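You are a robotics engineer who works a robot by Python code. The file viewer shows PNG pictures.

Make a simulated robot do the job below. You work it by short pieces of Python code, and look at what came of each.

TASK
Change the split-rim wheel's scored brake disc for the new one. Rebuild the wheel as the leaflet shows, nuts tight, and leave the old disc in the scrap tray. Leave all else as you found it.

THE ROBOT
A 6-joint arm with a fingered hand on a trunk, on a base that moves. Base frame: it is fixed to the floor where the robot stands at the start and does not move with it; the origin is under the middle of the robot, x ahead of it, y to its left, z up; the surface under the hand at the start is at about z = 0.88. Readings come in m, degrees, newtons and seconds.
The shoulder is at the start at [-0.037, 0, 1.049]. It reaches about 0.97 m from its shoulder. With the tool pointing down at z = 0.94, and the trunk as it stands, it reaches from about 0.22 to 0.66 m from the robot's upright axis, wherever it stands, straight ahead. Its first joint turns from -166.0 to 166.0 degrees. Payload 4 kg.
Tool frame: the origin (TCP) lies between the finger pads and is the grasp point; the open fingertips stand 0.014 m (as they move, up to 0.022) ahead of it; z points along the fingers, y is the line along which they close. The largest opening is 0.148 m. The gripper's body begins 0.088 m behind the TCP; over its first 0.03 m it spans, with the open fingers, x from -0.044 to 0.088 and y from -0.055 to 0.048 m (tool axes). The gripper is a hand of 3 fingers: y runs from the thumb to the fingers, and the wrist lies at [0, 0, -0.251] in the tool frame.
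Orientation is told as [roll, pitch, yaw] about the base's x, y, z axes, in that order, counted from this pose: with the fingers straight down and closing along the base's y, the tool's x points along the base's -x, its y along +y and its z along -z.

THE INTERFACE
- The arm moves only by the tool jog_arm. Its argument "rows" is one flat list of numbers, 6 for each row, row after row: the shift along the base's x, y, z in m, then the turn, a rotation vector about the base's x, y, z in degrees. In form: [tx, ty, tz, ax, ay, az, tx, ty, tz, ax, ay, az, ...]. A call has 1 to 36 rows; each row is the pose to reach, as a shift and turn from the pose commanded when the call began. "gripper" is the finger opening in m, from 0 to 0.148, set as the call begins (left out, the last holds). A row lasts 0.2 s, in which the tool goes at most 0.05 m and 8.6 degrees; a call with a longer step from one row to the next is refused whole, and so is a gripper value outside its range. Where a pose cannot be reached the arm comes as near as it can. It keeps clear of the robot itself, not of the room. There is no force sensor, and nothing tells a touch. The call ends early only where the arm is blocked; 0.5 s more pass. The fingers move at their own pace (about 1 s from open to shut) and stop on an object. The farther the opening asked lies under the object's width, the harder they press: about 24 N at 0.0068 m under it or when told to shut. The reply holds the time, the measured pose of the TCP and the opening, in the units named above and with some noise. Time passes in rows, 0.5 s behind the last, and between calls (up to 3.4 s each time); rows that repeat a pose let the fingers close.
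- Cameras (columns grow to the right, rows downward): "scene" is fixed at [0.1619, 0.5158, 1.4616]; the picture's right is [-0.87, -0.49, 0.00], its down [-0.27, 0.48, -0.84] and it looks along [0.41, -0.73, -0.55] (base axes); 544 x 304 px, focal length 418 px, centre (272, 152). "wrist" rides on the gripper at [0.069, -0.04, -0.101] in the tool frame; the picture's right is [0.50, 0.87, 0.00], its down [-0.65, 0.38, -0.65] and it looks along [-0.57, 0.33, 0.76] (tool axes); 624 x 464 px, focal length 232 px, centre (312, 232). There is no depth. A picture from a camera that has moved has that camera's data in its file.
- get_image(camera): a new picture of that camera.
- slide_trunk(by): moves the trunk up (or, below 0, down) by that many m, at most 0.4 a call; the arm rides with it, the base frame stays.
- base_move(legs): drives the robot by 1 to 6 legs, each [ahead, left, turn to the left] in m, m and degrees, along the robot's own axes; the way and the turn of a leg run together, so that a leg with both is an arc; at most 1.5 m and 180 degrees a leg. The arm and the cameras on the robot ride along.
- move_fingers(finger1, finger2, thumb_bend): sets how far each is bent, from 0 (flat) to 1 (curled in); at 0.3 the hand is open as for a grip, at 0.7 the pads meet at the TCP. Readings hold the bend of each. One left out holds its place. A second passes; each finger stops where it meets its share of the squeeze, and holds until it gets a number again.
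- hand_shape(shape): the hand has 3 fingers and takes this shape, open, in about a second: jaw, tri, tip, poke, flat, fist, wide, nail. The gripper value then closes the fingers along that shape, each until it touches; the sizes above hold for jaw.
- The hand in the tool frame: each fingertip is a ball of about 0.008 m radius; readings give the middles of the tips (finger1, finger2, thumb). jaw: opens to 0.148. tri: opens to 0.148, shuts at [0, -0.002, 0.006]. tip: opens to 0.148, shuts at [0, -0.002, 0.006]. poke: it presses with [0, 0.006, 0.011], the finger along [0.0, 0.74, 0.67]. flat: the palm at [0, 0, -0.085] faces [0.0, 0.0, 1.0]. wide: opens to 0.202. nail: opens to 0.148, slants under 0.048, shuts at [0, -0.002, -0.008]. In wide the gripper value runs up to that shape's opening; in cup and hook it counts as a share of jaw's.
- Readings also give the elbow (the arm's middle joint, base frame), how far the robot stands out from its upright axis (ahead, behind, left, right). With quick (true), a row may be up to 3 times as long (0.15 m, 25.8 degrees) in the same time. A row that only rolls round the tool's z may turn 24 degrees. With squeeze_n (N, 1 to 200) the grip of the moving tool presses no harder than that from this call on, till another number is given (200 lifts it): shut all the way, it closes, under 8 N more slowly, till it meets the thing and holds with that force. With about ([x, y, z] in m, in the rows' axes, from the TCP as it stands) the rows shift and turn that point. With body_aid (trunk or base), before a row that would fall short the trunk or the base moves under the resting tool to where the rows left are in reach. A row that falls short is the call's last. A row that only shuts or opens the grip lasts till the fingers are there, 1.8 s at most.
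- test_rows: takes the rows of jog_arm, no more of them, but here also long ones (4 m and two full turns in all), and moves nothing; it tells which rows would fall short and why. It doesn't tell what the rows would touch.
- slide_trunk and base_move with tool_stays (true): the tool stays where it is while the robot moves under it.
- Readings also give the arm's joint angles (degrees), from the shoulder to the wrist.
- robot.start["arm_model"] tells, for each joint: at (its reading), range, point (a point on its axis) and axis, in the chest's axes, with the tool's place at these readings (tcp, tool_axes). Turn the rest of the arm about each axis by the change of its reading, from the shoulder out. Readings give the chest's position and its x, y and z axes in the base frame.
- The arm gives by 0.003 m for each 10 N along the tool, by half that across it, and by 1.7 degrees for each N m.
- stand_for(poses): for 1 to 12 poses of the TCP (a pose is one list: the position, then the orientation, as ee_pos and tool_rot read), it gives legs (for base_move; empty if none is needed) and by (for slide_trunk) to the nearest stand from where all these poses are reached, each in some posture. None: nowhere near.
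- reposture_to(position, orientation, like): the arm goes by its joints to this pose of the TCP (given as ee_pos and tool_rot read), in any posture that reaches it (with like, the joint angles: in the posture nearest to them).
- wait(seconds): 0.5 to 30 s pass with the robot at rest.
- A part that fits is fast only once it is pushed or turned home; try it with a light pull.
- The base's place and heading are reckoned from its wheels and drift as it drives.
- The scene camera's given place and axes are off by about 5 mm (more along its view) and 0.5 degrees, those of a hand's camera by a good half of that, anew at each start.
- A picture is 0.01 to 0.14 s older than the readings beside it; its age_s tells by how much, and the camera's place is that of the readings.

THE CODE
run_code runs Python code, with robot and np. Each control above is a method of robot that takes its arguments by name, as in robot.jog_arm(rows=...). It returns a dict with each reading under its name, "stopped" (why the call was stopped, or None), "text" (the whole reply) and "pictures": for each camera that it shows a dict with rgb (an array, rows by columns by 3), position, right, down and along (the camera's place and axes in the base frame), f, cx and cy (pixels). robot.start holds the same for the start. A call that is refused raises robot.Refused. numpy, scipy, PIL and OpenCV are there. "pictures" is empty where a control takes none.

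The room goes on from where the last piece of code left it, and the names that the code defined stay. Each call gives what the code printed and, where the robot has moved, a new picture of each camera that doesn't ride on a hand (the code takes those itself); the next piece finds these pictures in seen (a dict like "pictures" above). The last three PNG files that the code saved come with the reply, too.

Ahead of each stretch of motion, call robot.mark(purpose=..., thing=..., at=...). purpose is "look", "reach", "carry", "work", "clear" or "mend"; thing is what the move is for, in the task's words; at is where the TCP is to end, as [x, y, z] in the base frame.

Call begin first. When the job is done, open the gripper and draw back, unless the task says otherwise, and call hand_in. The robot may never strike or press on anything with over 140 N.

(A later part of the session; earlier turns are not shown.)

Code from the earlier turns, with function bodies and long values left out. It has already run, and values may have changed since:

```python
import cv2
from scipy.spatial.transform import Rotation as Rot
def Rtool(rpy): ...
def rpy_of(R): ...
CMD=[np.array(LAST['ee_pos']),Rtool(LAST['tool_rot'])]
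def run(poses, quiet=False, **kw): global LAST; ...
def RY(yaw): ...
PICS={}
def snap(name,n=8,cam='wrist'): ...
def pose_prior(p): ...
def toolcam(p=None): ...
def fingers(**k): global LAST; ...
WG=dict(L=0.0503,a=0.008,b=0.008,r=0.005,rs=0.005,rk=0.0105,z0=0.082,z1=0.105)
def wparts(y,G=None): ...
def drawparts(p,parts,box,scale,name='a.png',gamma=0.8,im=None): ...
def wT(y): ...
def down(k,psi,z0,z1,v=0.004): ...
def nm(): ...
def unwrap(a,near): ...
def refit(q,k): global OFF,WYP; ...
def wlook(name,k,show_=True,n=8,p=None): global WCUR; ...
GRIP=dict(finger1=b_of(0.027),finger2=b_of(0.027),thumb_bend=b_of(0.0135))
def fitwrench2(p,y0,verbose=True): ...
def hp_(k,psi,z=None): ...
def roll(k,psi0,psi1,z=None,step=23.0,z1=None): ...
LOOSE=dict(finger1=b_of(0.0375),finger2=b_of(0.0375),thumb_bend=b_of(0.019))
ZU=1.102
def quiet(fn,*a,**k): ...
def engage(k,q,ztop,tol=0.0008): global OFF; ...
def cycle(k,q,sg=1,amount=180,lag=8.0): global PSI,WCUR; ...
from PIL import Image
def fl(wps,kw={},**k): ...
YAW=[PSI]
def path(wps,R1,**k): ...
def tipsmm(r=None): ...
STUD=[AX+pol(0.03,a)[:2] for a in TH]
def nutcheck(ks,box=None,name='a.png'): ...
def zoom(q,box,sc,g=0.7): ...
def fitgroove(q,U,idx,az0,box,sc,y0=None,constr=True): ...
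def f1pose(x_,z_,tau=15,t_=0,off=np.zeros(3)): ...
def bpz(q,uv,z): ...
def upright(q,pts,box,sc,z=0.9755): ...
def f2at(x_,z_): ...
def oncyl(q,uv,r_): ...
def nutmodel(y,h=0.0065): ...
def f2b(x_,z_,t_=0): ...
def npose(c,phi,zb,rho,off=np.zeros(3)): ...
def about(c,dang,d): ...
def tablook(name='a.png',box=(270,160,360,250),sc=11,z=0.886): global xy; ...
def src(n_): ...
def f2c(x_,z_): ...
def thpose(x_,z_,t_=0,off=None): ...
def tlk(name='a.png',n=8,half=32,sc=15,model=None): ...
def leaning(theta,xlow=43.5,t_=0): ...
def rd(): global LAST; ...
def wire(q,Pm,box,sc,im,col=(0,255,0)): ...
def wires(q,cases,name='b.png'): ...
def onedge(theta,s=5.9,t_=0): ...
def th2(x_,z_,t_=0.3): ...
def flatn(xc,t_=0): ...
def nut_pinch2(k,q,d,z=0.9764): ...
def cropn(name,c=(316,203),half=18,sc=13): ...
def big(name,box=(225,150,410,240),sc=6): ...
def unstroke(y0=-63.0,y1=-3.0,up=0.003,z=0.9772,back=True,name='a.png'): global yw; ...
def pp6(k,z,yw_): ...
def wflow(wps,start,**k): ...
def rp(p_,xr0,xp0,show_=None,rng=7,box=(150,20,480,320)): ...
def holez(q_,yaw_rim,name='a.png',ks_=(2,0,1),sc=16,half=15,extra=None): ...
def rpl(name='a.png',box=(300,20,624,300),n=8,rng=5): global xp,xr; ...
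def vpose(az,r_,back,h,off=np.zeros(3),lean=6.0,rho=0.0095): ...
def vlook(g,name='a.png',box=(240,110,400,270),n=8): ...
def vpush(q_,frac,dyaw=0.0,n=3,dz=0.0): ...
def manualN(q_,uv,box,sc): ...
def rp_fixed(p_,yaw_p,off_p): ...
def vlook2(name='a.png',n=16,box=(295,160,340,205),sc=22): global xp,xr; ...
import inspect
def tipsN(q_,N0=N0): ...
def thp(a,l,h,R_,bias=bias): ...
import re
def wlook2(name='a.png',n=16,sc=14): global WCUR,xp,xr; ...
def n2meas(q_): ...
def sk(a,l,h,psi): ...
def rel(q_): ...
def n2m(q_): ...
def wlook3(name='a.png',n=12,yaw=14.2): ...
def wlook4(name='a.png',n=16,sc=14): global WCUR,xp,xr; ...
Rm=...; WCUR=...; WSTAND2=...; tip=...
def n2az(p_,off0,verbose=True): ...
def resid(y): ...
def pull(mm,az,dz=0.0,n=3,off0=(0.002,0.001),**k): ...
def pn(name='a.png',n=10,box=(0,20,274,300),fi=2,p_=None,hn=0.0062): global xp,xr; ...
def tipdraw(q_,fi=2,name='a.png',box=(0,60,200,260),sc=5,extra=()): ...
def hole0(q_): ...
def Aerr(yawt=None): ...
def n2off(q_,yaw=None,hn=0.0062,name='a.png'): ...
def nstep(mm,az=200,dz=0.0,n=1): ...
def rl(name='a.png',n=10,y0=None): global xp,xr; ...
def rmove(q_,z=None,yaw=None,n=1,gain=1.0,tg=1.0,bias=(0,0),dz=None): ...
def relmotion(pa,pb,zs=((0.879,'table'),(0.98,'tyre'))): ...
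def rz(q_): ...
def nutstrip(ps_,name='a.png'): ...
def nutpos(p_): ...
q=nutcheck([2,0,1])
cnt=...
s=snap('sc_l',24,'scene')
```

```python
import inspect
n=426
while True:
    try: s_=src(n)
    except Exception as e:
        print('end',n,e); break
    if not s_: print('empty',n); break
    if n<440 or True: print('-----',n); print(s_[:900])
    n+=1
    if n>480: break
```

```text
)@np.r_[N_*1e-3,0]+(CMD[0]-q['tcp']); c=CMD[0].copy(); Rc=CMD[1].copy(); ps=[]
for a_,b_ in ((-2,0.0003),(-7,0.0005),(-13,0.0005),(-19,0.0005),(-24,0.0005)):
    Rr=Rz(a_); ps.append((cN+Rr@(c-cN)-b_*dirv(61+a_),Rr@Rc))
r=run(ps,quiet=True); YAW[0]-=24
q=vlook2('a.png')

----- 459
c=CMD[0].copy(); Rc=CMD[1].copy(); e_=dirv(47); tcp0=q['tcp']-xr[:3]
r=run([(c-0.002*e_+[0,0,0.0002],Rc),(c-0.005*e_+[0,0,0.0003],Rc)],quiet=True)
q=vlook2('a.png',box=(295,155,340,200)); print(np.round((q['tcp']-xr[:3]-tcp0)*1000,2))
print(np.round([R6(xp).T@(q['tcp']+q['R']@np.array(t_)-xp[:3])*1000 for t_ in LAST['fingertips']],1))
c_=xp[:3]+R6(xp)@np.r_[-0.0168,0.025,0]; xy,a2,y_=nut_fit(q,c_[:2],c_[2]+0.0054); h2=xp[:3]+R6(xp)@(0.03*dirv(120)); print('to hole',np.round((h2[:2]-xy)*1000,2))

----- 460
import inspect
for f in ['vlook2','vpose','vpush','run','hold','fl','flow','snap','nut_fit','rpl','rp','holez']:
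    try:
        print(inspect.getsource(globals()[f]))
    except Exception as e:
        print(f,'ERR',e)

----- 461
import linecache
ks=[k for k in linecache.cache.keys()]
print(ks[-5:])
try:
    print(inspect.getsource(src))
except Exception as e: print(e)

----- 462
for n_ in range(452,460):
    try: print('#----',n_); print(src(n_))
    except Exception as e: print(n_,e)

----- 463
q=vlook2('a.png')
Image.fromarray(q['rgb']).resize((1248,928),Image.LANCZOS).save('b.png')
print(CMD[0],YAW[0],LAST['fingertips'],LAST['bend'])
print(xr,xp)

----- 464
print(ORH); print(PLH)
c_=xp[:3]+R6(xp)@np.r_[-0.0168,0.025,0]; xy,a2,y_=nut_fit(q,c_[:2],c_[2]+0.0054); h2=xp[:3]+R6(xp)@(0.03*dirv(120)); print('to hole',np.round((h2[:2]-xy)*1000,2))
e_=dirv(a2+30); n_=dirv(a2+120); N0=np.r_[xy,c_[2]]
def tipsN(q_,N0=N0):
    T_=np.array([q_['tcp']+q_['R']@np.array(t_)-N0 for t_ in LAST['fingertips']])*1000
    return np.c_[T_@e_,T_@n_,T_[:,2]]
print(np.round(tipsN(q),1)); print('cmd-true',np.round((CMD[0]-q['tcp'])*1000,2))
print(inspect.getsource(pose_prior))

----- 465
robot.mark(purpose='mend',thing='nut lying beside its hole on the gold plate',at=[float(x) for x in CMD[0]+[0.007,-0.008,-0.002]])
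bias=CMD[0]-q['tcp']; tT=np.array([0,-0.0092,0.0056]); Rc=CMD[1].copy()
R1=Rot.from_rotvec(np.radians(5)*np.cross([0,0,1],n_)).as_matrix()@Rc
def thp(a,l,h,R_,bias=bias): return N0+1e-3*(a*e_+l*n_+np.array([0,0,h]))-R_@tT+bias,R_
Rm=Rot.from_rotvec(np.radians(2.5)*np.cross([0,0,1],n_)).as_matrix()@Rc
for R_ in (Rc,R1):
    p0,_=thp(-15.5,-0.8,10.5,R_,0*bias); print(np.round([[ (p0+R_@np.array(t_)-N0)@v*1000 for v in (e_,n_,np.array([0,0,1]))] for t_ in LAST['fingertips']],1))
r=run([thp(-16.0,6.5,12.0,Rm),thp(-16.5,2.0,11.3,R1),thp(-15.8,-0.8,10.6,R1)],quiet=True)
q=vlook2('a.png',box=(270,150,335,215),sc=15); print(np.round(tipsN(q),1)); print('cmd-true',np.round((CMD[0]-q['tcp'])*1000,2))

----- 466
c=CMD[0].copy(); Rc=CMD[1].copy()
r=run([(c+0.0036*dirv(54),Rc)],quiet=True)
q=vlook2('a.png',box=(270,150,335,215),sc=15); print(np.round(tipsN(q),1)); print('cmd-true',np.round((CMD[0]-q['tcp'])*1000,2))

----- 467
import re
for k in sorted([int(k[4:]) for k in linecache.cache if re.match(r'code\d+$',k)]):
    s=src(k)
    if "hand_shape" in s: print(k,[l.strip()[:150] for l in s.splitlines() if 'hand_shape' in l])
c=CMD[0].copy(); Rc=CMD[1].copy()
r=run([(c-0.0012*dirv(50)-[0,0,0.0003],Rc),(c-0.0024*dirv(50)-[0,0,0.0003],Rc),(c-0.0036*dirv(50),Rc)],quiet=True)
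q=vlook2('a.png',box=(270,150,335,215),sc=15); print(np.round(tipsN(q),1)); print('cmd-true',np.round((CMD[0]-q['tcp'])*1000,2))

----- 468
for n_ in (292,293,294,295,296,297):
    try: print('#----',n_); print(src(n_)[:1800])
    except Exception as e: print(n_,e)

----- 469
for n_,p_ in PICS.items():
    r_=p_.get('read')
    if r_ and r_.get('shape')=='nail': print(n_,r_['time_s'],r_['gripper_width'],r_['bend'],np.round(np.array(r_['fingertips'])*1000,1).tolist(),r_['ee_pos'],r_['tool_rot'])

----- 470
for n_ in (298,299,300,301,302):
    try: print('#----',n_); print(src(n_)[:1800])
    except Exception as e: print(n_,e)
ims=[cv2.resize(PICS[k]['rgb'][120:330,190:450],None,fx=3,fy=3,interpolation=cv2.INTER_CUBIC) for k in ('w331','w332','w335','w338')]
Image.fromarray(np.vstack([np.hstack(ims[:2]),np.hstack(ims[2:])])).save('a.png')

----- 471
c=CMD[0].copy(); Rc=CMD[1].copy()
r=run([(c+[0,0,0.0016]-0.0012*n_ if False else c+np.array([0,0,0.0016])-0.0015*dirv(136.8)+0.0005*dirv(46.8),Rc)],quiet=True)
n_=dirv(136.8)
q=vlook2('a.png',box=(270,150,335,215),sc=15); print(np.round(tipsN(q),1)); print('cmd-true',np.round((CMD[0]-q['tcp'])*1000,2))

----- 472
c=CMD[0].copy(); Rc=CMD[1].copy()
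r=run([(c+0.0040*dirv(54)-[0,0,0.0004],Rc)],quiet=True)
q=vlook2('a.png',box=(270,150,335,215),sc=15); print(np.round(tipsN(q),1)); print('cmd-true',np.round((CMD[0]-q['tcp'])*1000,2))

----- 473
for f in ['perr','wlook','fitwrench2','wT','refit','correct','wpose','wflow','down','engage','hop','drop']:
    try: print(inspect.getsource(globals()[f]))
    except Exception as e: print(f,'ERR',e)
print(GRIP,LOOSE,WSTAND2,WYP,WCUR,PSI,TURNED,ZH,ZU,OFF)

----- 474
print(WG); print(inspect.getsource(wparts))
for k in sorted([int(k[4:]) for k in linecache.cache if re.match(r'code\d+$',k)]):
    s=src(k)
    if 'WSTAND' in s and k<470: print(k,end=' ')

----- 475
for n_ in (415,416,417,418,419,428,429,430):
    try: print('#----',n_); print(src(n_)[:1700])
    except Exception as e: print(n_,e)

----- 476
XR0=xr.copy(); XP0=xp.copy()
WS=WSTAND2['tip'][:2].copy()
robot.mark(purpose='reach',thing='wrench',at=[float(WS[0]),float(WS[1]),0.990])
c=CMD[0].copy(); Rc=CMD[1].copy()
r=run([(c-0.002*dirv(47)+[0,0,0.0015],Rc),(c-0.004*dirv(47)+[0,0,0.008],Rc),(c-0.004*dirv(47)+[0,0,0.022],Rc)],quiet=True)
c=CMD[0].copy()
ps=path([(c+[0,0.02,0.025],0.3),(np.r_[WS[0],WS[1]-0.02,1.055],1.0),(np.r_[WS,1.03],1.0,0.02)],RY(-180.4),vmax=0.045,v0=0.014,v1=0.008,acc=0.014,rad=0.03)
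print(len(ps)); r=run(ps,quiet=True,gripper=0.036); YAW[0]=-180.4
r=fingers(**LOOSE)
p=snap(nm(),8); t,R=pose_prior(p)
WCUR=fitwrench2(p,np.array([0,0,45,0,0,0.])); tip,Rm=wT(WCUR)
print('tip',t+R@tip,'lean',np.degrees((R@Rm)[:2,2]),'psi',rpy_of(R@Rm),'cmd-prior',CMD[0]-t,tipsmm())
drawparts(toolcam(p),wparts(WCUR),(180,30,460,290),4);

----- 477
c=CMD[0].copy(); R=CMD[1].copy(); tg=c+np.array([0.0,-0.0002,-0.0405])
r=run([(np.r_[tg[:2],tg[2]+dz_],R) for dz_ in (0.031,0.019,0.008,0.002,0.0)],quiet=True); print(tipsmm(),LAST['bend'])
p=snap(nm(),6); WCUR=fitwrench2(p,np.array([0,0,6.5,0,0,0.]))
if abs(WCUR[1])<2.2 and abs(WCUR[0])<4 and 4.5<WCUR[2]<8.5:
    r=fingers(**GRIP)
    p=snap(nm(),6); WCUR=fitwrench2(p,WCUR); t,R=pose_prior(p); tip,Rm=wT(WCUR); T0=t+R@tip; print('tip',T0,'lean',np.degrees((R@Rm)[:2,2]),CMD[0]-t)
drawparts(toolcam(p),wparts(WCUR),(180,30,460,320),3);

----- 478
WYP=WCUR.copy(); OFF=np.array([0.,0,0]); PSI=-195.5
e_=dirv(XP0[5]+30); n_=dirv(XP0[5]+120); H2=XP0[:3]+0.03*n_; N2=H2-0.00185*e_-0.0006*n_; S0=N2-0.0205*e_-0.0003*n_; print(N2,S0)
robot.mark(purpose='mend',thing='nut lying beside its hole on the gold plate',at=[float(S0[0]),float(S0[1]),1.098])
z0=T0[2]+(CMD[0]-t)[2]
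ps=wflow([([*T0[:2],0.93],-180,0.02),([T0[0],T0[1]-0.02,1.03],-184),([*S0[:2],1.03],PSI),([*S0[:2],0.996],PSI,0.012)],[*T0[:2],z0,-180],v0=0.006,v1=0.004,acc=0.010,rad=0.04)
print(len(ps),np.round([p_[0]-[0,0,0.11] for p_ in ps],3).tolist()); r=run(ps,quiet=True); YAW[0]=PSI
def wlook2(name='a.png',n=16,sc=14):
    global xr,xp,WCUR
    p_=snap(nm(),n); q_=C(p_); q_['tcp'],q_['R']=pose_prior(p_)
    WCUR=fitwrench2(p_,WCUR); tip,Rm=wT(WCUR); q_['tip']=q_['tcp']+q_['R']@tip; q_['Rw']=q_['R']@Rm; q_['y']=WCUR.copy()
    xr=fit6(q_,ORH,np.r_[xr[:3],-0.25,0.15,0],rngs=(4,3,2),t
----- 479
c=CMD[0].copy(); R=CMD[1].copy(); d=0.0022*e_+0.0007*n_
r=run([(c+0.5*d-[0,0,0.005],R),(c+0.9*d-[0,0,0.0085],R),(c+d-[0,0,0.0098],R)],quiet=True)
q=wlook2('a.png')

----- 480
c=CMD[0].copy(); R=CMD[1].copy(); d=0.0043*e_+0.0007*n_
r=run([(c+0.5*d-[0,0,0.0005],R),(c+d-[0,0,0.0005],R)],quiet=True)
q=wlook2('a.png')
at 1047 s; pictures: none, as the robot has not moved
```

```python
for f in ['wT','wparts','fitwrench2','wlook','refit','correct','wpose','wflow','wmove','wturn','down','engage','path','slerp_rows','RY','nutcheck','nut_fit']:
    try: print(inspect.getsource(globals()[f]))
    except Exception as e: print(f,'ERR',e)
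print(WG,ZU)
import re,linecache
ks=sorted([int(k[4:]) for k in linecache.cache if re.match(r'code\d+$',k)]); print(ks[-3:])
```

```text
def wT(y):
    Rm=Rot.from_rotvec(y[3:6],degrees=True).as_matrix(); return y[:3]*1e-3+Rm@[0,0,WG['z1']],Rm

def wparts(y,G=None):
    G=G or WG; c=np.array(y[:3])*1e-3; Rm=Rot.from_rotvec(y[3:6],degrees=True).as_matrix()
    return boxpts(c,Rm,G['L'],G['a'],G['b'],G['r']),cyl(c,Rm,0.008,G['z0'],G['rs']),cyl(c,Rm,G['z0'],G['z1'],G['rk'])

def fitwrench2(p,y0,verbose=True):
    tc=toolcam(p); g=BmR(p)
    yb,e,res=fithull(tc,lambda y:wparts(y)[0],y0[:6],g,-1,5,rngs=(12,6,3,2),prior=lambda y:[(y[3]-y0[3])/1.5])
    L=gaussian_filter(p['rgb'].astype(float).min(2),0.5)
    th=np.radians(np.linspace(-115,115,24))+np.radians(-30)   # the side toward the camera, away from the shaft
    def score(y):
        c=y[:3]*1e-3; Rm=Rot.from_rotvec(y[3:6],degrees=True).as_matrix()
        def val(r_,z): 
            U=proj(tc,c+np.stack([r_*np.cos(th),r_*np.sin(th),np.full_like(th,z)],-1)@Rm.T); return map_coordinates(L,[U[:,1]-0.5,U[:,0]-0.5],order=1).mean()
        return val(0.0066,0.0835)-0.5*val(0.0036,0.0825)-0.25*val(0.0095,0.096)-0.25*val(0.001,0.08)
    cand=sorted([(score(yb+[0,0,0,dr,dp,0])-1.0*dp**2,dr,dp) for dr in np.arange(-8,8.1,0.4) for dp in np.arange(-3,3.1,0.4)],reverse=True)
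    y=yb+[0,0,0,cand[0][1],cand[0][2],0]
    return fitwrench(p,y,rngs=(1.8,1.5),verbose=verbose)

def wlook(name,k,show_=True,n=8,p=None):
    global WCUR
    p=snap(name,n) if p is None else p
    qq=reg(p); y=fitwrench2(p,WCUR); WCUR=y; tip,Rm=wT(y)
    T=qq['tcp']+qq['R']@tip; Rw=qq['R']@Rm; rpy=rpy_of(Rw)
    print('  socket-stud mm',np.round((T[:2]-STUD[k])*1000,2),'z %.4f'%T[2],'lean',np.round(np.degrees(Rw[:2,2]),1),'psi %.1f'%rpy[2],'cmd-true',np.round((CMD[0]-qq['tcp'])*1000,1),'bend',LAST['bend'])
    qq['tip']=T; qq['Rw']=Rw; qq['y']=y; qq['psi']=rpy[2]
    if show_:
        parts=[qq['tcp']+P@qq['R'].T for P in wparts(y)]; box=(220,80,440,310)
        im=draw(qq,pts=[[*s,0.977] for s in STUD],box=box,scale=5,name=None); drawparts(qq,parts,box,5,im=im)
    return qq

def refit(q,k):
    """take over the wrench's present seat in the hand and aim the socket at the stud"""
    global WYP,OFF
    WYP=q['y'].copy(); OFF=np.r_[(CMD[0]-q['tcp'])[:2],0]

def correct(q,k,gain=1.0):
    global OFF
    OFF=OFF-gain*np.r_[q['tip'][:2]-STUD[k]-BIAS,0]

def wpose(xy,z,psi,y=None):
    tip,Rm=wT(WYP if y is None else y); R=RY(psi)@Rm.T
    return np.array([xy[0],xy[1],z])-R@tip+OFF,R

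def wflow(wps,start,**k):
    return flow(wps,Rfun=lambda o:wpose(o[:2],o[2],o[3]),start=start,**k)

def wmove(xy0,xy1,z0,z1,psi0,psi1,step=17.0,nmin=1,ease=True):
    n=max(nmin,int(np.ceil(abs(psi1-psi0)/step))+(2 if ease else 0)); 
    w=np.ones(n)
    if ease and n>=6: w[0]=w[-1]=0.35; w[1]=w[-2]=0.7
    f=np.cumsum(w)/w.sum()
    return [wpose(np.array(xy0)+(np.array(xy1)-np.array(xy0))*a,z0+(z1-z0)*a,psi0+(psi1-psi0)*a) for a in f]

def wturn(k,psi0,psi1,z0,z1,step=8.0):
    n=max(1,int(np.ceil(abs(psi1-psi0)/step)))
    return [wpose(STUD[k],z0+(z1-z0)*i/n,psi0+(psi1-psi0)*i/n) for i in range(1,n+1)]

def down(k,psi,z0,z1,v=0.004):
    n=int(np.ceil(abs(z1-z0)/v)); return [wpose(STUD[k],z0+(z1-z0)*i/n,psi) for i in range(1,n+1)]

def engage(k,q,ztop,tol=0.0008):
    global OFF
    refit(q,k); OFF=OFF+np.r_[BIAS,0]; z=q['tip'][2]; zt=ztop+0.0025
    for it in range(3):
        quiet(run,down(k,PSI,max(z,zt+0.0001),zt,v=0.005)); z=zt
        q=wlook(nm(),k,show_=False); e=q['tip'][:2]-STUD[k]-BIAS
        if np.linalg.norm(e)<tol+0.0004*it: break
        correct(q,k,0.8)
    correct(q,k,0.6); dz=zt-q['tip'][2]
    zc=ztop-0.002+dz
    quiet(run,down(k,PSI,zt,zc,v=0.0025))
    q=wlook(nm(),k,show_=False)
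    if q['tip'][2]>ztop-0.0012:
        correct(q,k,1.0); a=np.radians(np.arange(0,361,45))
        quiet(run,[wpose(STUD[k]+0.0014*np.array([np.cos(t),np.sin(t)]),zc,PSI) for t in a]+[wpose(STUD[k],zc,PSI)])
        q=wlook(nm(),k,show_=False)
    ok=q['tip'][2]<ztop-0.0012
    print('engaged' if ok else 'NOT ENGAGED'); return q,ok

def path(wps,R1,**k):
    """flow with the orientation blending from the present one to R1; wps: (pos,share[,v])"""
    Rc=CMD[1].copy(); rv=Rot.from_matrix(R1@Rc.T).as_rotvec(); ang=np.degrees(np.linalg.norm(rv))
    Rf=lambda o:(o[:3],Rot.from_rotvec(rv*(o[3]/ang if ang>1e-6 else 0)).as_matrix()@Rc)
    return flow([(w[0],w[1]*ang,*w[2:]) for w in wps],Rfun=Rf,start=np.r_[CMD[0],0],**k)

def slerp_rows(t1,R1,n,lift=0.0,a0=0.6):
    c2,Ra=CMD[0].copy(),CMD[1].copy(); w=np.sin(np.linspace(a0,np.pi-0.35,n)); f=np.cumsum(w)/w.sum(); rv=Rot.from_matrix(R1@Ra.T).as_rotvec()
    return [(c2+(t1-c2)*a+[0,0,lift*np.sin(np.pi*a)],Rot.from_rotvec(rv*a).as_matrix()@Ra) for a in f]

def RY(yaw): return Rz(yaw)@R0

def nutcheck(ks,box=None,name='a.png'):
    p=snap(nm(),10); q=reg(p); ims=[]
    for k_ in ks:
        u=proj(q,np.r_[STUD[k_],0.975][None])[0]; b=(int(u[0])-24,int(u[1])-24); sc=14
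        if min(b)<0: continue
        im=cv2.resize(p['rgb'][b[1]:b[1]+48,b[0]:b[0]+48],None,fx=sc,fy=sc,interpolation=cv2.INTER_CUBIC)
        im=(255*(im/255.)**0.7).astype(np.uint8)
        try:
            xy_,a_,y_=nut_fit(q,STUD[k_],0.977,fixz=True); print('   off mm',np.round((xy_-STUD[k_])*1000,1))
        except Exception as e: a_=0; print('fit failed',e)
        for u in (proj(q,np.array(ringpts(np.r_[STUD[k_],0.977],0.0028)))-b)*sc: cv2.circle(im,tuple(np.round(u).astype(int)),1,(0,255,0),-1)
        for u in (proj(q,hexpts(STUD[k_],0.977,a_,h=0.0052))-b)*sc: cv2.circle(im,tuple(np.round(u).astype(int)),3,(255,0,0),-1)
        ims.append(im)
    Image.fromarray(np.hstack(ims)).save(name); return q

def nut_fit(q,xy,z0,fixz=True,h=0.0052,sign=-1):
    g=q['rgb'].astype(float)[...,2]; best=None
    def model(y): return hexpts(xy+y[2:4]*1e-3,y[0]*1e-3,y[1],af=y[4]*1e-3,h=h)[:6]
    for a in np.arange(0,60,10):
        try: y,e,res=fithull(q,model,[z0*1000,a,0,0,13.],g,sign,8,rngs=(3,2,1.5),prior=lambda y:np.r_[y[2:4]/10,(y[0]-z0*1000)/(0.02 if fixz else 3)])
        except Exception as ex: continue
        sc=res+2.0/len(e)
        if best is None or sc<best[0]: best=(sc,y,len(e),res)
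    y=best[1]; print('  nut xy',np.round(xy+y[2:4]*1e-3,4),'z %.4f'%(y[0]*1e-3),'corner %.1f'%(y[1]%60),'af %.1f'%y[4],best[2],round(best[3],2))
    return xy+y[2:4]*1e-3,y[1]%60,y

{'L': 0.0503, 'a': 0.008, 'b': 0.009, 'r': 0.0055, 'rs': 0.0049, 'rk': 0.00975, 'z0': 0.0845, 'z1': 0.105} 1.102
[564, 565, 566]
at 1047 s; pictures: none, as the robot has not moved
```

```python
WS=WSTAND2['tip'][:2].copy()
robot.mark(purpose='reach',thing='wrench',at=[float(WS[0]),float(WS[1]),0.989])
c=CMD[0].copy()
ps=path([(c+[0,0,0.015],0.0,0.012),(c+[-0.002,0.012,0.055],1.0)],RY(-146.0),vmax=0.03,v0=0.006,v1=0.012,acc=0.012,rad=0.02)
print(len(ps)); r=run(ps,quiet=True,squeeze_n=200); YAW[0]=-146.0
r=robot.hand_shape(shape='tip'); LAST=r; print(r['stopped'],r['bend'],r['gripper_width'])
c=CMD[0].copy()
r=fl([(np.r_[WS[0]+0.004,WS[1]-0.04,1.06],-22),(np.r_[WS,1.03],-0.3,0.02)],vmax=0.05,wmax=17,v0=0.008,v1=0.008,acc=0.016,rad=0.03,kw=dict(quick=True,gripper=0.036))
r=fingers(**LOOSE)
p=snap(nm(),8); t,R=pose_prior(p)
WCUR=fitwrench2(p,np.array([0,0,45,0,0,0.])); tip,Rm=wT(WCUR)
print('tip',t+R@tip,'lean',np.degrees((R@Rm)[:2,2]),'psi',rpy_of(R@Rm),'cmd-prior',CMD[0]-t,tipsmm())
drawparts(toolcam(p),wparts(WCUR),(180,30,460,290),4);
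```

```text
4
   err mm [-0.1  0.1 -0.2] deg [-0.  -0.   0.3] w 0.0232
None [0.31, 0.31, 0.33] 0.1397
   err mm [-0.2 -0.4 -0.6] deg [-0.1  0.   0.3] w 0.0338
   rows 12 t 1052.3 pos [0.4728, -0.0246, 1.0294] rot [-0.1, 0.0, 0.0] bend [0.61, 0.61, 0.61] q7 -84.0
  fingers None [0.54, 0.54, 0.64] [[32.2, 18.0, 5.5], [-32.0, 19.0, 6.2], [0.5, -19.6, 6.0]] [0.4731, -0.0246, 1.0296]
Traceback (most recent call last):
  File "code567", line 11, in <module>
    p=snap(nm(),8); t,R=pose_prior(p)
           ~~^^
  File "code58", line 3, in nm
    def nm(): cnt[0]+=1; return 'w%d'%cnt[0]
              ~~~^^^
TypeError: 'int' object is not subscriptable
at 1053 s; pictures: scene
```

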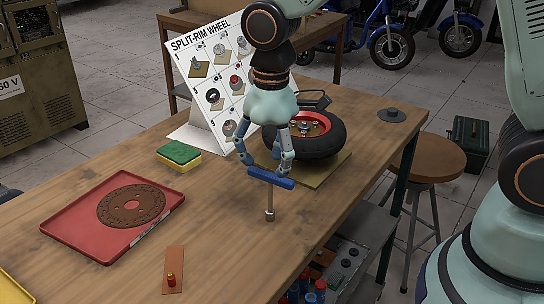

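```python
mx=max(int(k[1:]) for k in PICS if re.match(r'w\d+$',k)); print(cnt,mx)
_CNT=[mx+1]
def nm():
    _CNT[0]+=1; return 'w%d'%_CNT[0]
p=snap(nm(),8); t,R=pose_prior(p)
WCUR=fitwrench2(p,np.array([0,0,45,0,0,0.])); tip,Rm=wT(WCUR)
print('tip',t+R@tip,'lean',np.degrees((R@Rm)[:2,2]),'psi',rpy_of(R@Rm),'cmd-prior',CMD[0]-t,tipsmm())
drawparts(toolcam(p),wparts(WCUR),(180,30,460,290),4);
```

```text
70 584
  wrench [ 0.08 -0.37 45.91  0.24  0.18  0.25] tip [  0.4  -0.8 150.9] 202 54 52 res 0.16
tip [ 0.473495   -0.02553317  0.87870265] lean [-0.13378135 -0.16084471] psi [-0.16181547  0.13260644 -0.41749552] cmd-prior [-0.00074846  0.00077784  0.00038317] [[32.2, 18.0, 5.5], [-32.0, 19.0, 6.2], [0.5, -19.6, 6.0]]
at 1053 s; pictures: a.png
```

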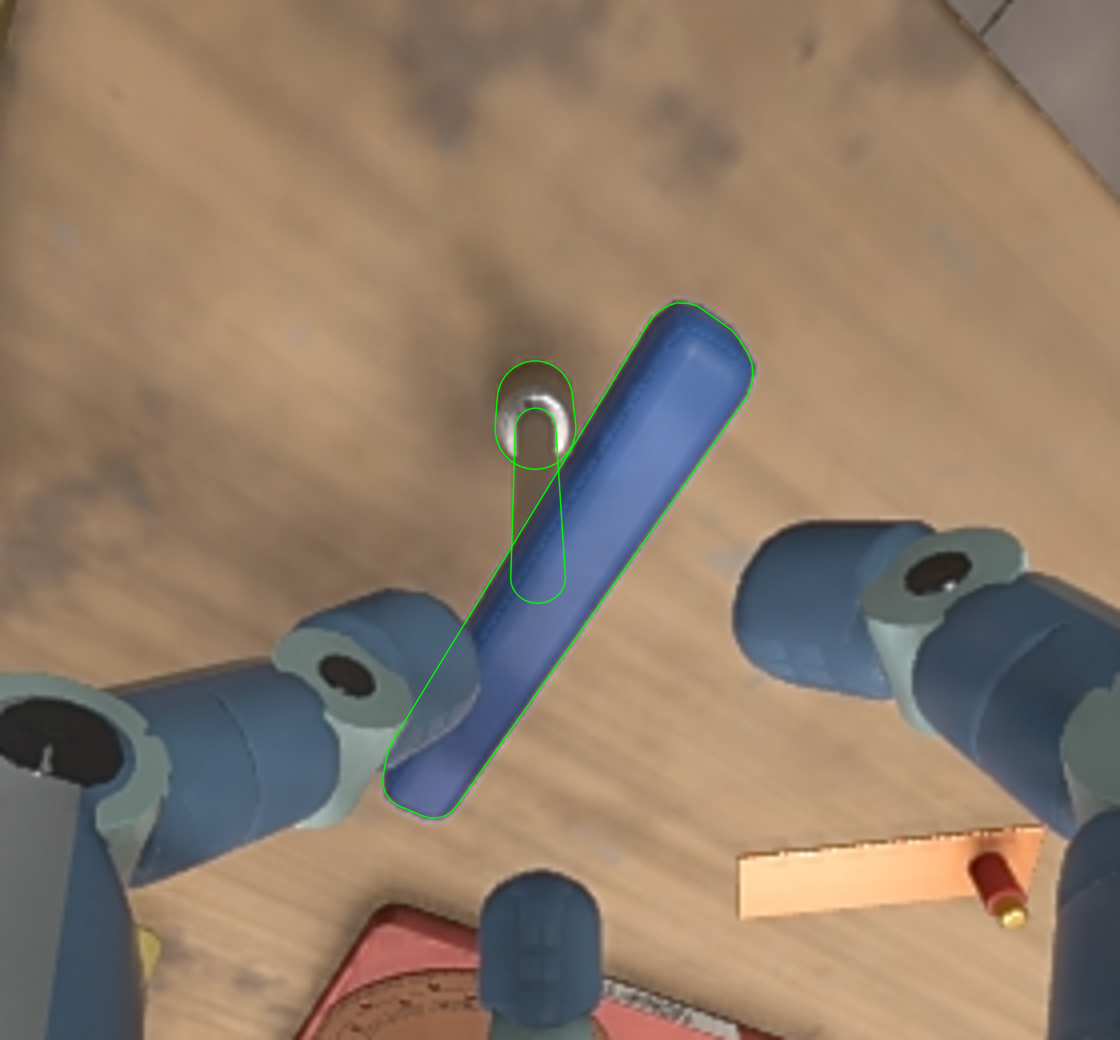

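```python
c=CMD[0].copy(); R=CMD[1].copy(); tg=c+np.array([0.0,-0.0001,-0.0405])
r=run([(np.r_[tg[:2],tg[2]+dz_],R) for dz_ in (0.031,0.019,0.008,0.002,0.0)],quiet=True); print(tipsmm(),LAST['bend'])
p=snap(nm(),6); WCUR=fitwrench2(p,np.array([0,0,6.5,0,0,0.]))
if abs(WCUR[1])<2.2 and abs(WCUR[0])<4 and 4.5<WCUR[2]<8.5:
    r=fingers(**GRIP)
    p=snap(nm(),6); WCUR=fitwrench2(p,WCUR); t,R=pose_prior(p); tip,Rm=wT(WCUR); T0=t+R@tip; print('tip',T0,'lean',np.degrees((R@Rm)[:2,2]),CMD[0]-t)
drawparts(toolcam(p),wparts(WCUR),(180,30,460,320),3);
```

```text
err mm [-0.2  0.2  1.5] deg [0.  0.1 0.1] w 0.0342
[[32.2, 18.0, 5.5], [-32.0, 19.0, 6.2], [0.5, -19.6, 6.0]] [0.54, 0.54, 0.64]
  wrench [-1.05  0.27  7.3   0.46  0.07  0.19] tip [ -0.9  -0.6 112.3] 252 37 59 res 0.14
  fingers None [0.59, 0.59, 0.67] [[22.8, 13.8, 4.8], [-23.9, 14.6, 5.8], [0.3, -14.1, 6.2]] [0.4729, -0.0241, 0.9908]
  wrench [-0.77  0.19  7.   -0.44  0.36 -0.44] tip [ -0.1   1.  112. ] 220 38 57 res 0.16
tip [ 0.47280851 -0.0236375   0.87843111] lean [-0.30256662  0.50971162] [ 0.0004522   0.00051535 -0.00092135]
at 1056 s; pictures: scene, a.png
```

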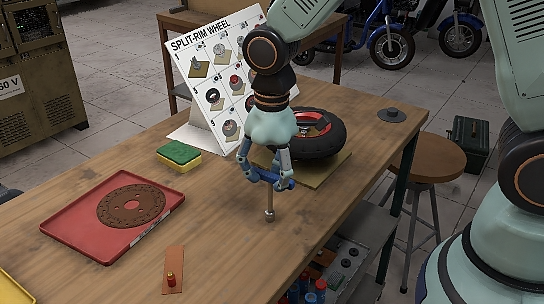

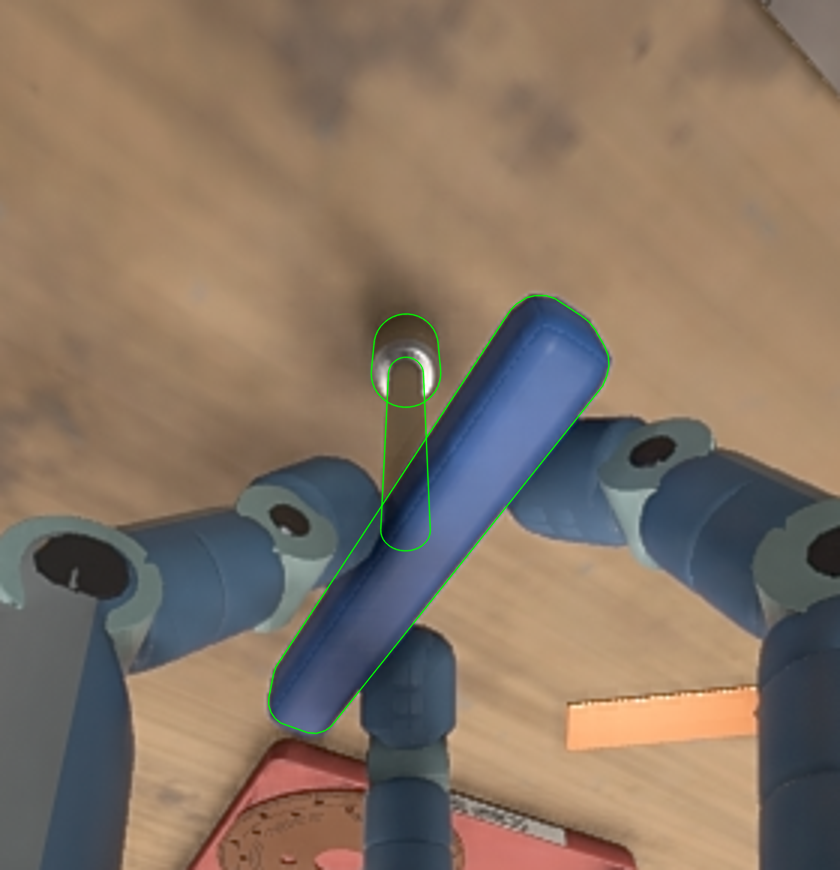

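```python
WYP=WCUR.copy(); OFF=np.r_[(CMD[0]-t)[:2],0]; PSI=24.3; z0=T0[2]+(CMD[0]-t)[2]
TURNED={0:0.0,1:0.0,2:0.0}
robot.mark(purpose='carry',thing='wrench',at=[float(STUD[2][0]),float(STUD[2][1]),1.08])
ps=wflow([([*T0[:2],0.93],0.0,0.02),([T0[0]+0.004,T0[1]-0.025,1.015],6),([STUD[2][0],STUD[2][1],1.015],PSI),([*STUD[2],0.986],PSI,0.012)],[*T0[:2],z0,0.1],v0=0.006,v1=0.004,acc=0.010,rad=0.04)
print(len(ps),np.round([p_[0]-[0,0,0.112] for p_ in ps],3).tolist()); r=run(ps,quiet=True); YAW[0]=PSI
q=wlook(nm(),2)
```

```text
13 [[0.472, -0.023, 0.888], [0.472, -0.023, 0.908], [0.473, -0.025, 0.928], [0.473, -0.03, 0.951], [0.475, -0.04, 0.984], [0.48, -0.07, 1.013], [0.486, -0.114, 1.015], [0.492, -0.156, 1.015], [0.497, -0.188, 1.015], [0.5, -0.211, 1.015], [0.502, -0.22, 1.007], [0.502, -0.221, 0.995], [0.502, -0.221, 0.986]]
   err mm [ 1.6 -1.9  1.2] deg [ 0.  -0.2 -0.1] w 0.0223
reg shift mm [-0.21 -0.52 -0.51] tcp [ 0.5033 -0.2222  1.0989] n 76 res 0.09
  wrench [-0.53  0.02  6.82 -0.45  0.21 -0.41] tip [ -0.1   0.8 111.8] 232 36 60 res 0.14
  socket-stud mm [ 2.61 -1.11] z 0.9871 lean [0.4 0.1] psi 24.2 cmd-true [-1.6  1.6 -0.9] bend [0.59, 0.59, 0.67]
at 1059 s; pictures: scene, a.png
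```

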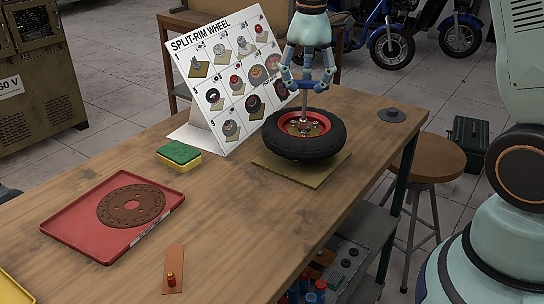

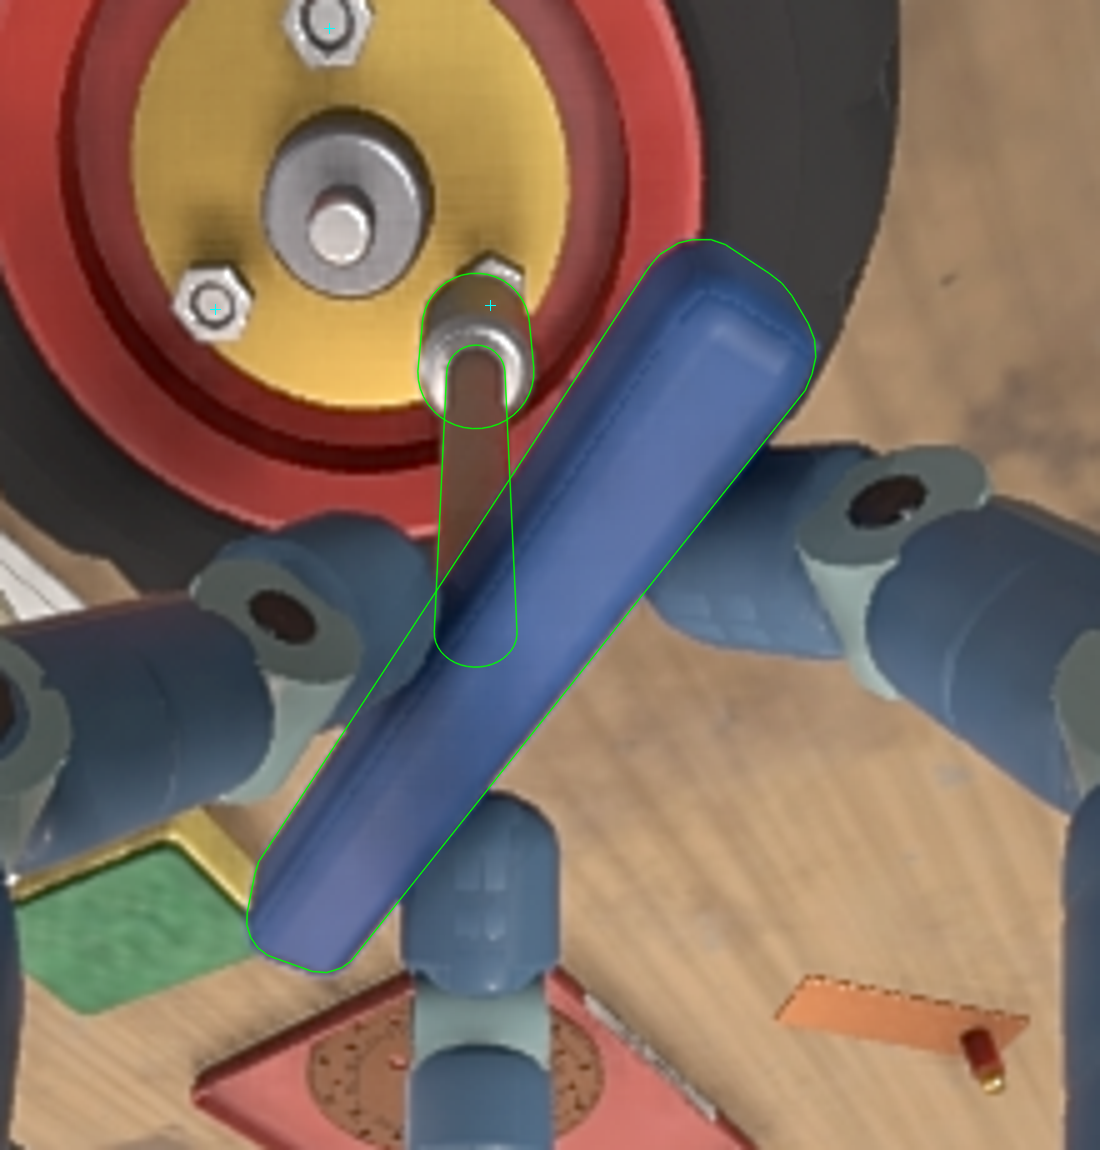

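```python
_=nutcheck([0,1],name='b.png')
q,ok=engage(2,q,0.9775)
if ok:
    refit(q,2); zc=q['tip'][2]; dz=(CMD[0]-q['tcp'])[2]
    r=run(down(2,PSI,zc+dz,0.9690+dz,v=0.003),quiet=True)
q=wlook(nm(),2)
```

```text
reg shift mm [-0.23 -0.5  -0.44] tcp [ 0.5033 -0.2222  1.0989] n 76 res 0.09
  nut xy [ 0.4972 -0.2734] z 0.9770 corner 25.3 af 12.6 40 0.09
   off mm [-0.4 -1. ]
  nut xy [ 0.5444 -0.2512] z 0.9770 corner 24.9 af 13.2 33 0.09
   off mm [-0.1 -0.8]
reg shift mm [-0.08 -0.53 -1.4 ] tcp [ 0.5008 -0.2207  1.0917] n 72 res 0.09
  wrench [-0.54  0.05  6.95 -0.43  0.22 -0.4 ] tip [ -0.1   0.8 111.9] 232 38 59 res 0.14
  socket-stud mm [-0.73 -0.01] z 0.9798 lean [-0.  -0.1] psi 24.2 cmd-true [-1.3  1.6  0.1] bend [0.59, 0.59, 0.67]
reg shift mm [ 0.29  0.08 -0.34] tcp [ 0.5009 -0.2207  1.0884] n 69 res 0.08
  wrench [-0.55  0.09  7.02 -0.36  0.21 -0.42] tip [ -0.2   0.8 112. ] 232 38 59 res 0.14
  socket-stud mm [-0.63 -0.28] z 0.9764 lean [-0.  -0.3] psi 24.2 cmd-true [-1.2  1.8 -0.9] bend [0.59, 0.59, 0.67]
reg shift mm [-0.19 -0.87 -0.17] tcp [ 0.5002 -0.2198  1.0871] n 70 res 0.09
  wrench [-0.54  0.03  6.78  0.52  0.09 -0.39] tip [ -0.4  -0.9 111.8] 234 39 60 res 0.14
  socket-stud mm [-0.26 -0.68] z 0.9754 lean [ 0.5 -0.9] psi 24.1 cmd-true [-0.2  1.3  0.4] bend [0.59, 0.59, 0.67]
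engaged
   err mm [-0.7  0.3 -0.3] deg [-0.3 -0.1 -0. ] w 0.0223
reg shift mm [-0.16 -0.69  0.11] tcp [ 0.5005 -0.2199  1.08  ] n 66 res 0.07
  wrench [-0.52  0.07  6.84  1.31  0.16 -0.42] tip [ -0.2  -2.3 111.8] 233 40 59 res 0.15
  socket-stud mm [-0.56 -0.71] z 0.9682 lean [ 0.2 -1. ] psi 24.3 cmd-true [0.8 0.3 1.2] bend [0.59, 0.59, 0.67]
at 1064 s; pictures: scene, b.png, a.png
```

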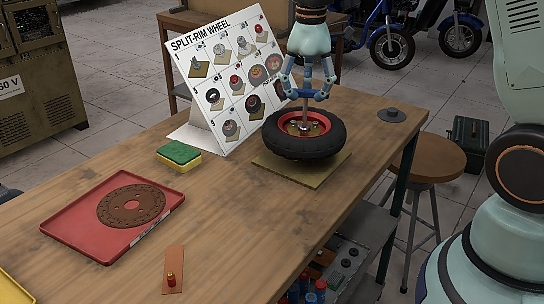

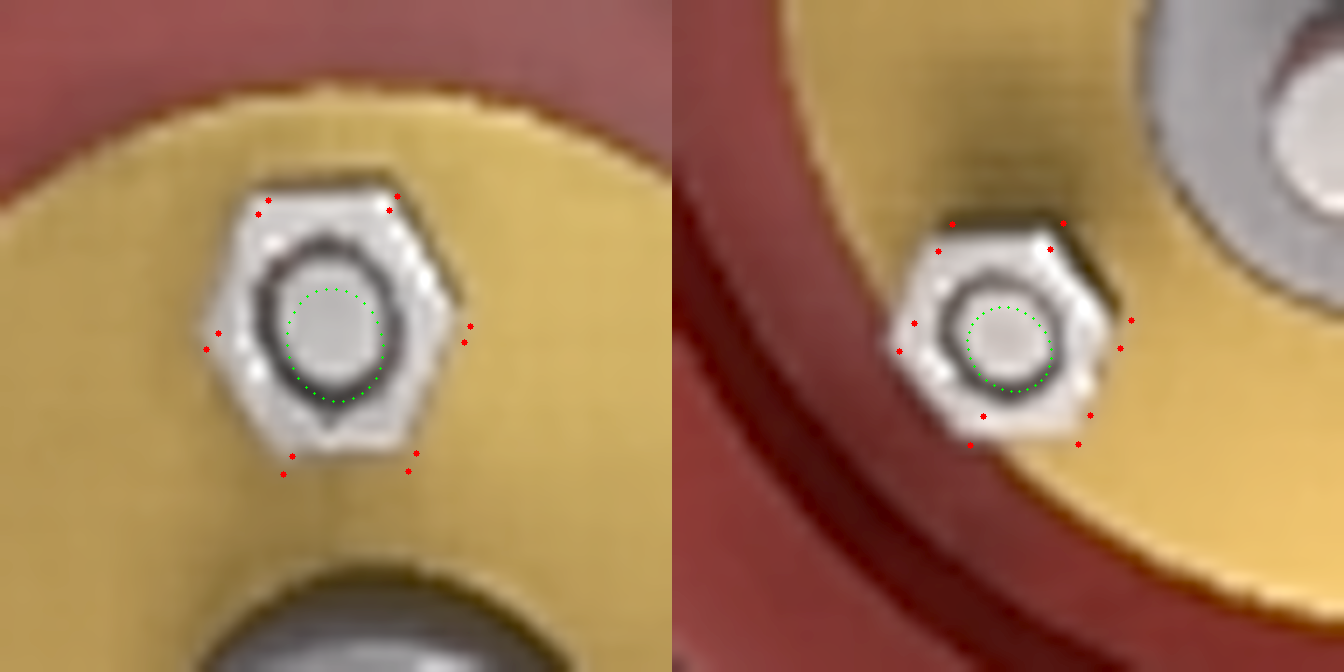

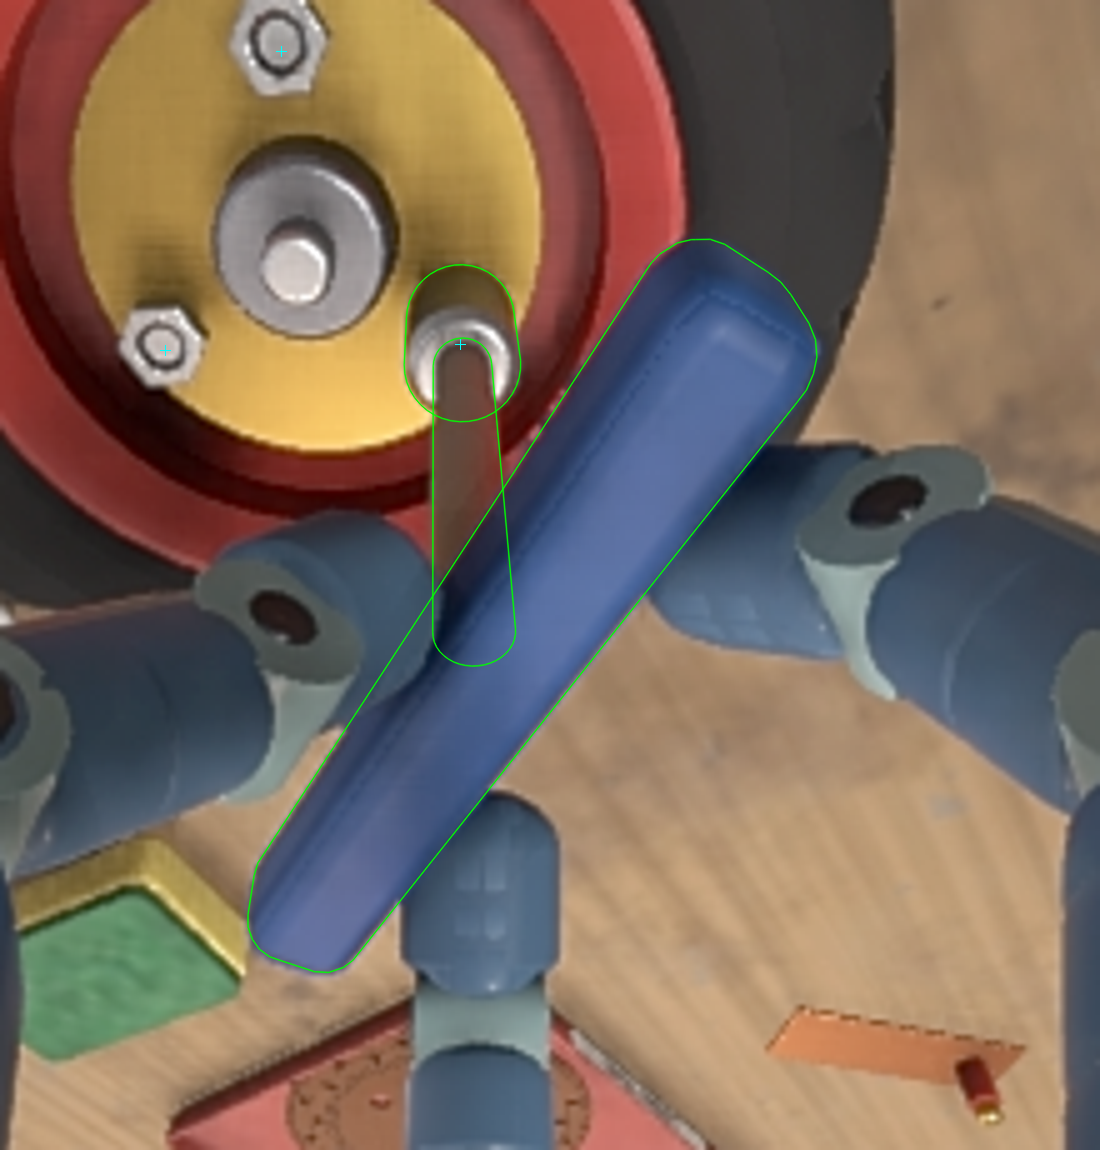

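```python
def first_stroke2(k,q,to=-272):
    global PSI,WYP,OFF,WCUR
    WYP=np.array([0,0,q['y'][2],0,0,0.]); OFF=np.r_[0.5*(CMD[0]-q['tcp'])[:2]+[0.0001,0.0001],0]; a=PSI
    zz=0.9674+0.105+q['y'][2]*1e-3
    quiet(run,[hp_(k,PSI-1,zz+0.0005)]+roll(k,PSI-1,to,zz)); PSI=to
    WCUR=np.array([0,0,6.5,0,0,-1.]); q=wlook(nm(),k,show_=True); b=unwrap(q['psi'],PSI); TURNED[k]+=b-a; print(TURNED,'lag',PSI-b)
    if abs(PSI-b)>2: quiet(run,[hp_(k,b,zz)]); PSI=b
    quiet(fingers,**LOOSE); q['psi']=PSI; return q
robot.mark(purpose='work',thing='nut',at=[float(STUD[2][0]),float(STUD[2][1]),1.078])
q=first_stroke2(2,q)
print(LAST['stopped'],LAST['joint angles'],LAST['ee_pos'],LAST['tool_rot'])
```

```text
reg shift mm [-0.08 -0.78  0.2 ] tcp [ 0.5022 -0.2211  1.0796] n 65 res 0.09
  wrench [-0.66  0.    7.46 -0.41  0.46 -1.35] tip [  0.2   0.7 112.4] 232 39 58 res 0.15
  socket-stud mm [-0.59 -0.21] z 0.9672 lean [-0.5 -0.3] psi 89.5 cmd-true [ 0.3  0.7 -0.4] bend [0.59, 0.6, 0.67]
{0: 0.0, 1: 0.0, 2: np.float64(-294.77004773752475)} lag -1.5299522624752626
None [21.8, 13.5, 0.0, 105.3, 2.9, 55.9, 159.4] [0.5025, -0.22, 1.0799] [0.1, -0.3, 88.1]
at 1068 s; pictures: scene, a.png
```

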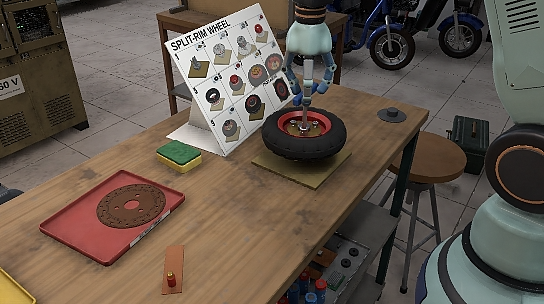

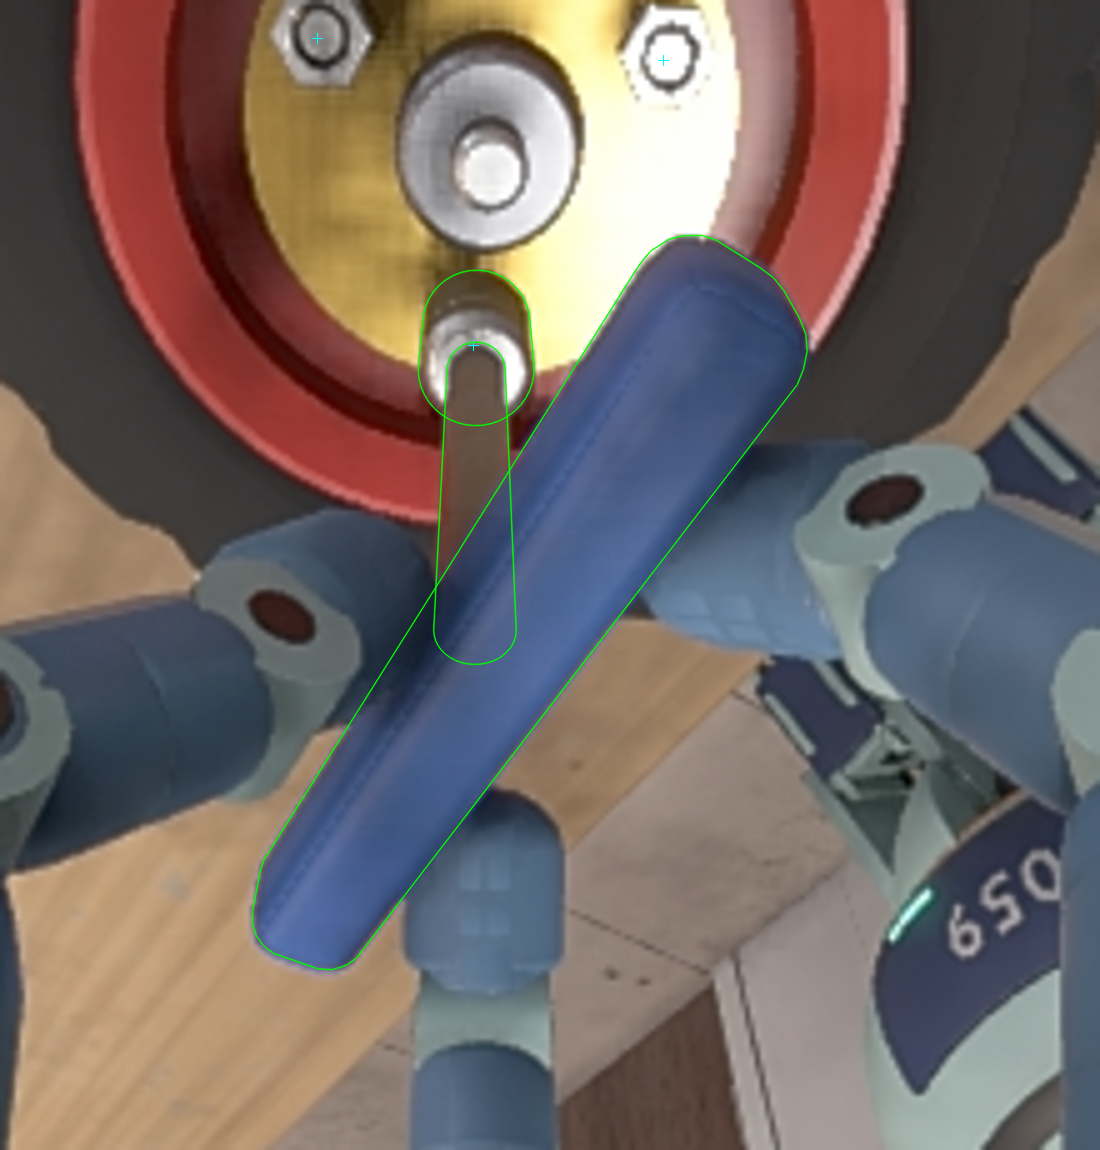

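```python
OFF=np.array([0.0002,0.0003,0])
def cycles(k,q,n,stop=18):
    for i in range(n):
        q2=cycle(k,q,sg=-1,amount=186,lag=9.0)
        if q2 is None: print('stop: check'); return q,False
        q=q2; lag=PSI-unwrap(q['psi'],PSI)
        print('    yaw err %.1f'%(unwrap(LAST['tool_rot'][2],PSI)-PSI),'bend',LAST['bend'],'socket',np.round((q['tip'][:2]-STUD[k])*1000,1),'stopped',LAST['stopped'])
        if abs(lag)>stop or LAST['stopped']: print('tight?'); return q,True
    return q,False
q,tight=cycles(2,q,3)
```

```text
above: bar [-0.7 -0.9] yaw -2.0 z 0.9662 | end: bar [-2.2 -3.2  5.8] lag -0.7 z 0.9668 turned -476 t 1073.6
    yaw err 0.0 bend [0.54, 0.54, 0.63] socket [-0.8 -0.1] stopped None
above: bar [ 0.4 -0.9] yaw 0.2 z 0.9663 | end: bar [-0.  -4.8  5.6] lag -9.3 z 0.9673 turned -648 t 1079.3
    yaw err -0.1 bend [0.54, 0.56, 0.64] socket [-0.8 -0.1] stopped None
above: bar [ 1.6 -1.5] yaw 3.0 z 0.9662 | end: bar [-2.9 -1.3  6.9] lag -1.3 z 0.9667 turned -833 t 1086.0
    yaw err -0.1 bend [0.54, 0.53, 0.63] socket [-0.7 -0.1] stopped None
at 1086 s; pictures: scene
```

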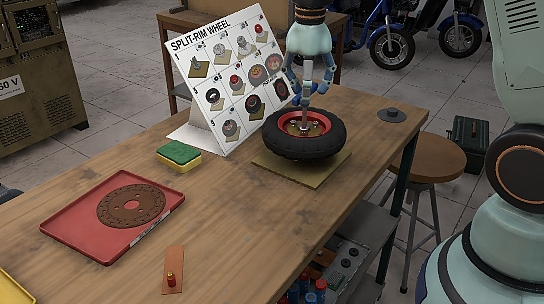

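```python
q,tight=cycles(2,q,4)
q=wlook(nm(),2)
```

```text
above: bar [ 0.7 -1.9] yaw 0.1 z 0.9660 | end: bar [-2.3 -3.1  6.9] lag -9.0 z 0.9670 turned -1005 t 1092.2
    yaw err -0.1 bend [0.54, 0.53, 0.64] socket [-0.7 -0.3] stopped None
above: bar [ 0.7 -0.7] yaw 1.1 z 0.9661 | end: bar [ 0.  -3.4  5.8] lag -4.6 z 0.9665 turned -1189 t 1098.4
    yaw err 0.0 bend [0.54, 0.54, 0.64] socket [-0.8  0.1] stopped None
above: bar [-0.3 -1.4] yaw -0.1 z 0.9665 | end: bar [-0.5 -5.   6.3] lag -12.3 z 0.9672 turned -1361 t 1104.9
    yaw err 0.1 bend [0.54, 0.55, 0.64] socket [-0.5 -0.2] stopped None
above: bar [ 1.1 -0.7] yaw 1.0 z 0.9656 | end: bar [  7.8  -6.8 -15.7] lag -25.8 z 0.9930 turned -1527 t 1111.0
    yaw err 0.6 bend [0.54, 0.53, 0.64] socket [ 14.4 -37.2] stopped None
tight?
reg shift mm [0.58 0.16 0.75] tcp [ 0.5022 -0.2211  1.0781] n 76 res 0.09
  wrench [ -2.02  -2.99   7.87   4.15  -2.6  -25.07] tip [ -8.3  -9.3 112.5] 235 20 11 res 0.16
  socket-stud mm [9.31 7.85] z 0.9655 lean [3.3 3.4] psi 113.8 cmd-true [-0.1  0.7 -0.1] bend [0.54, 0.53, 0.64]
at 1111 s; pictures: scene, a.png
```

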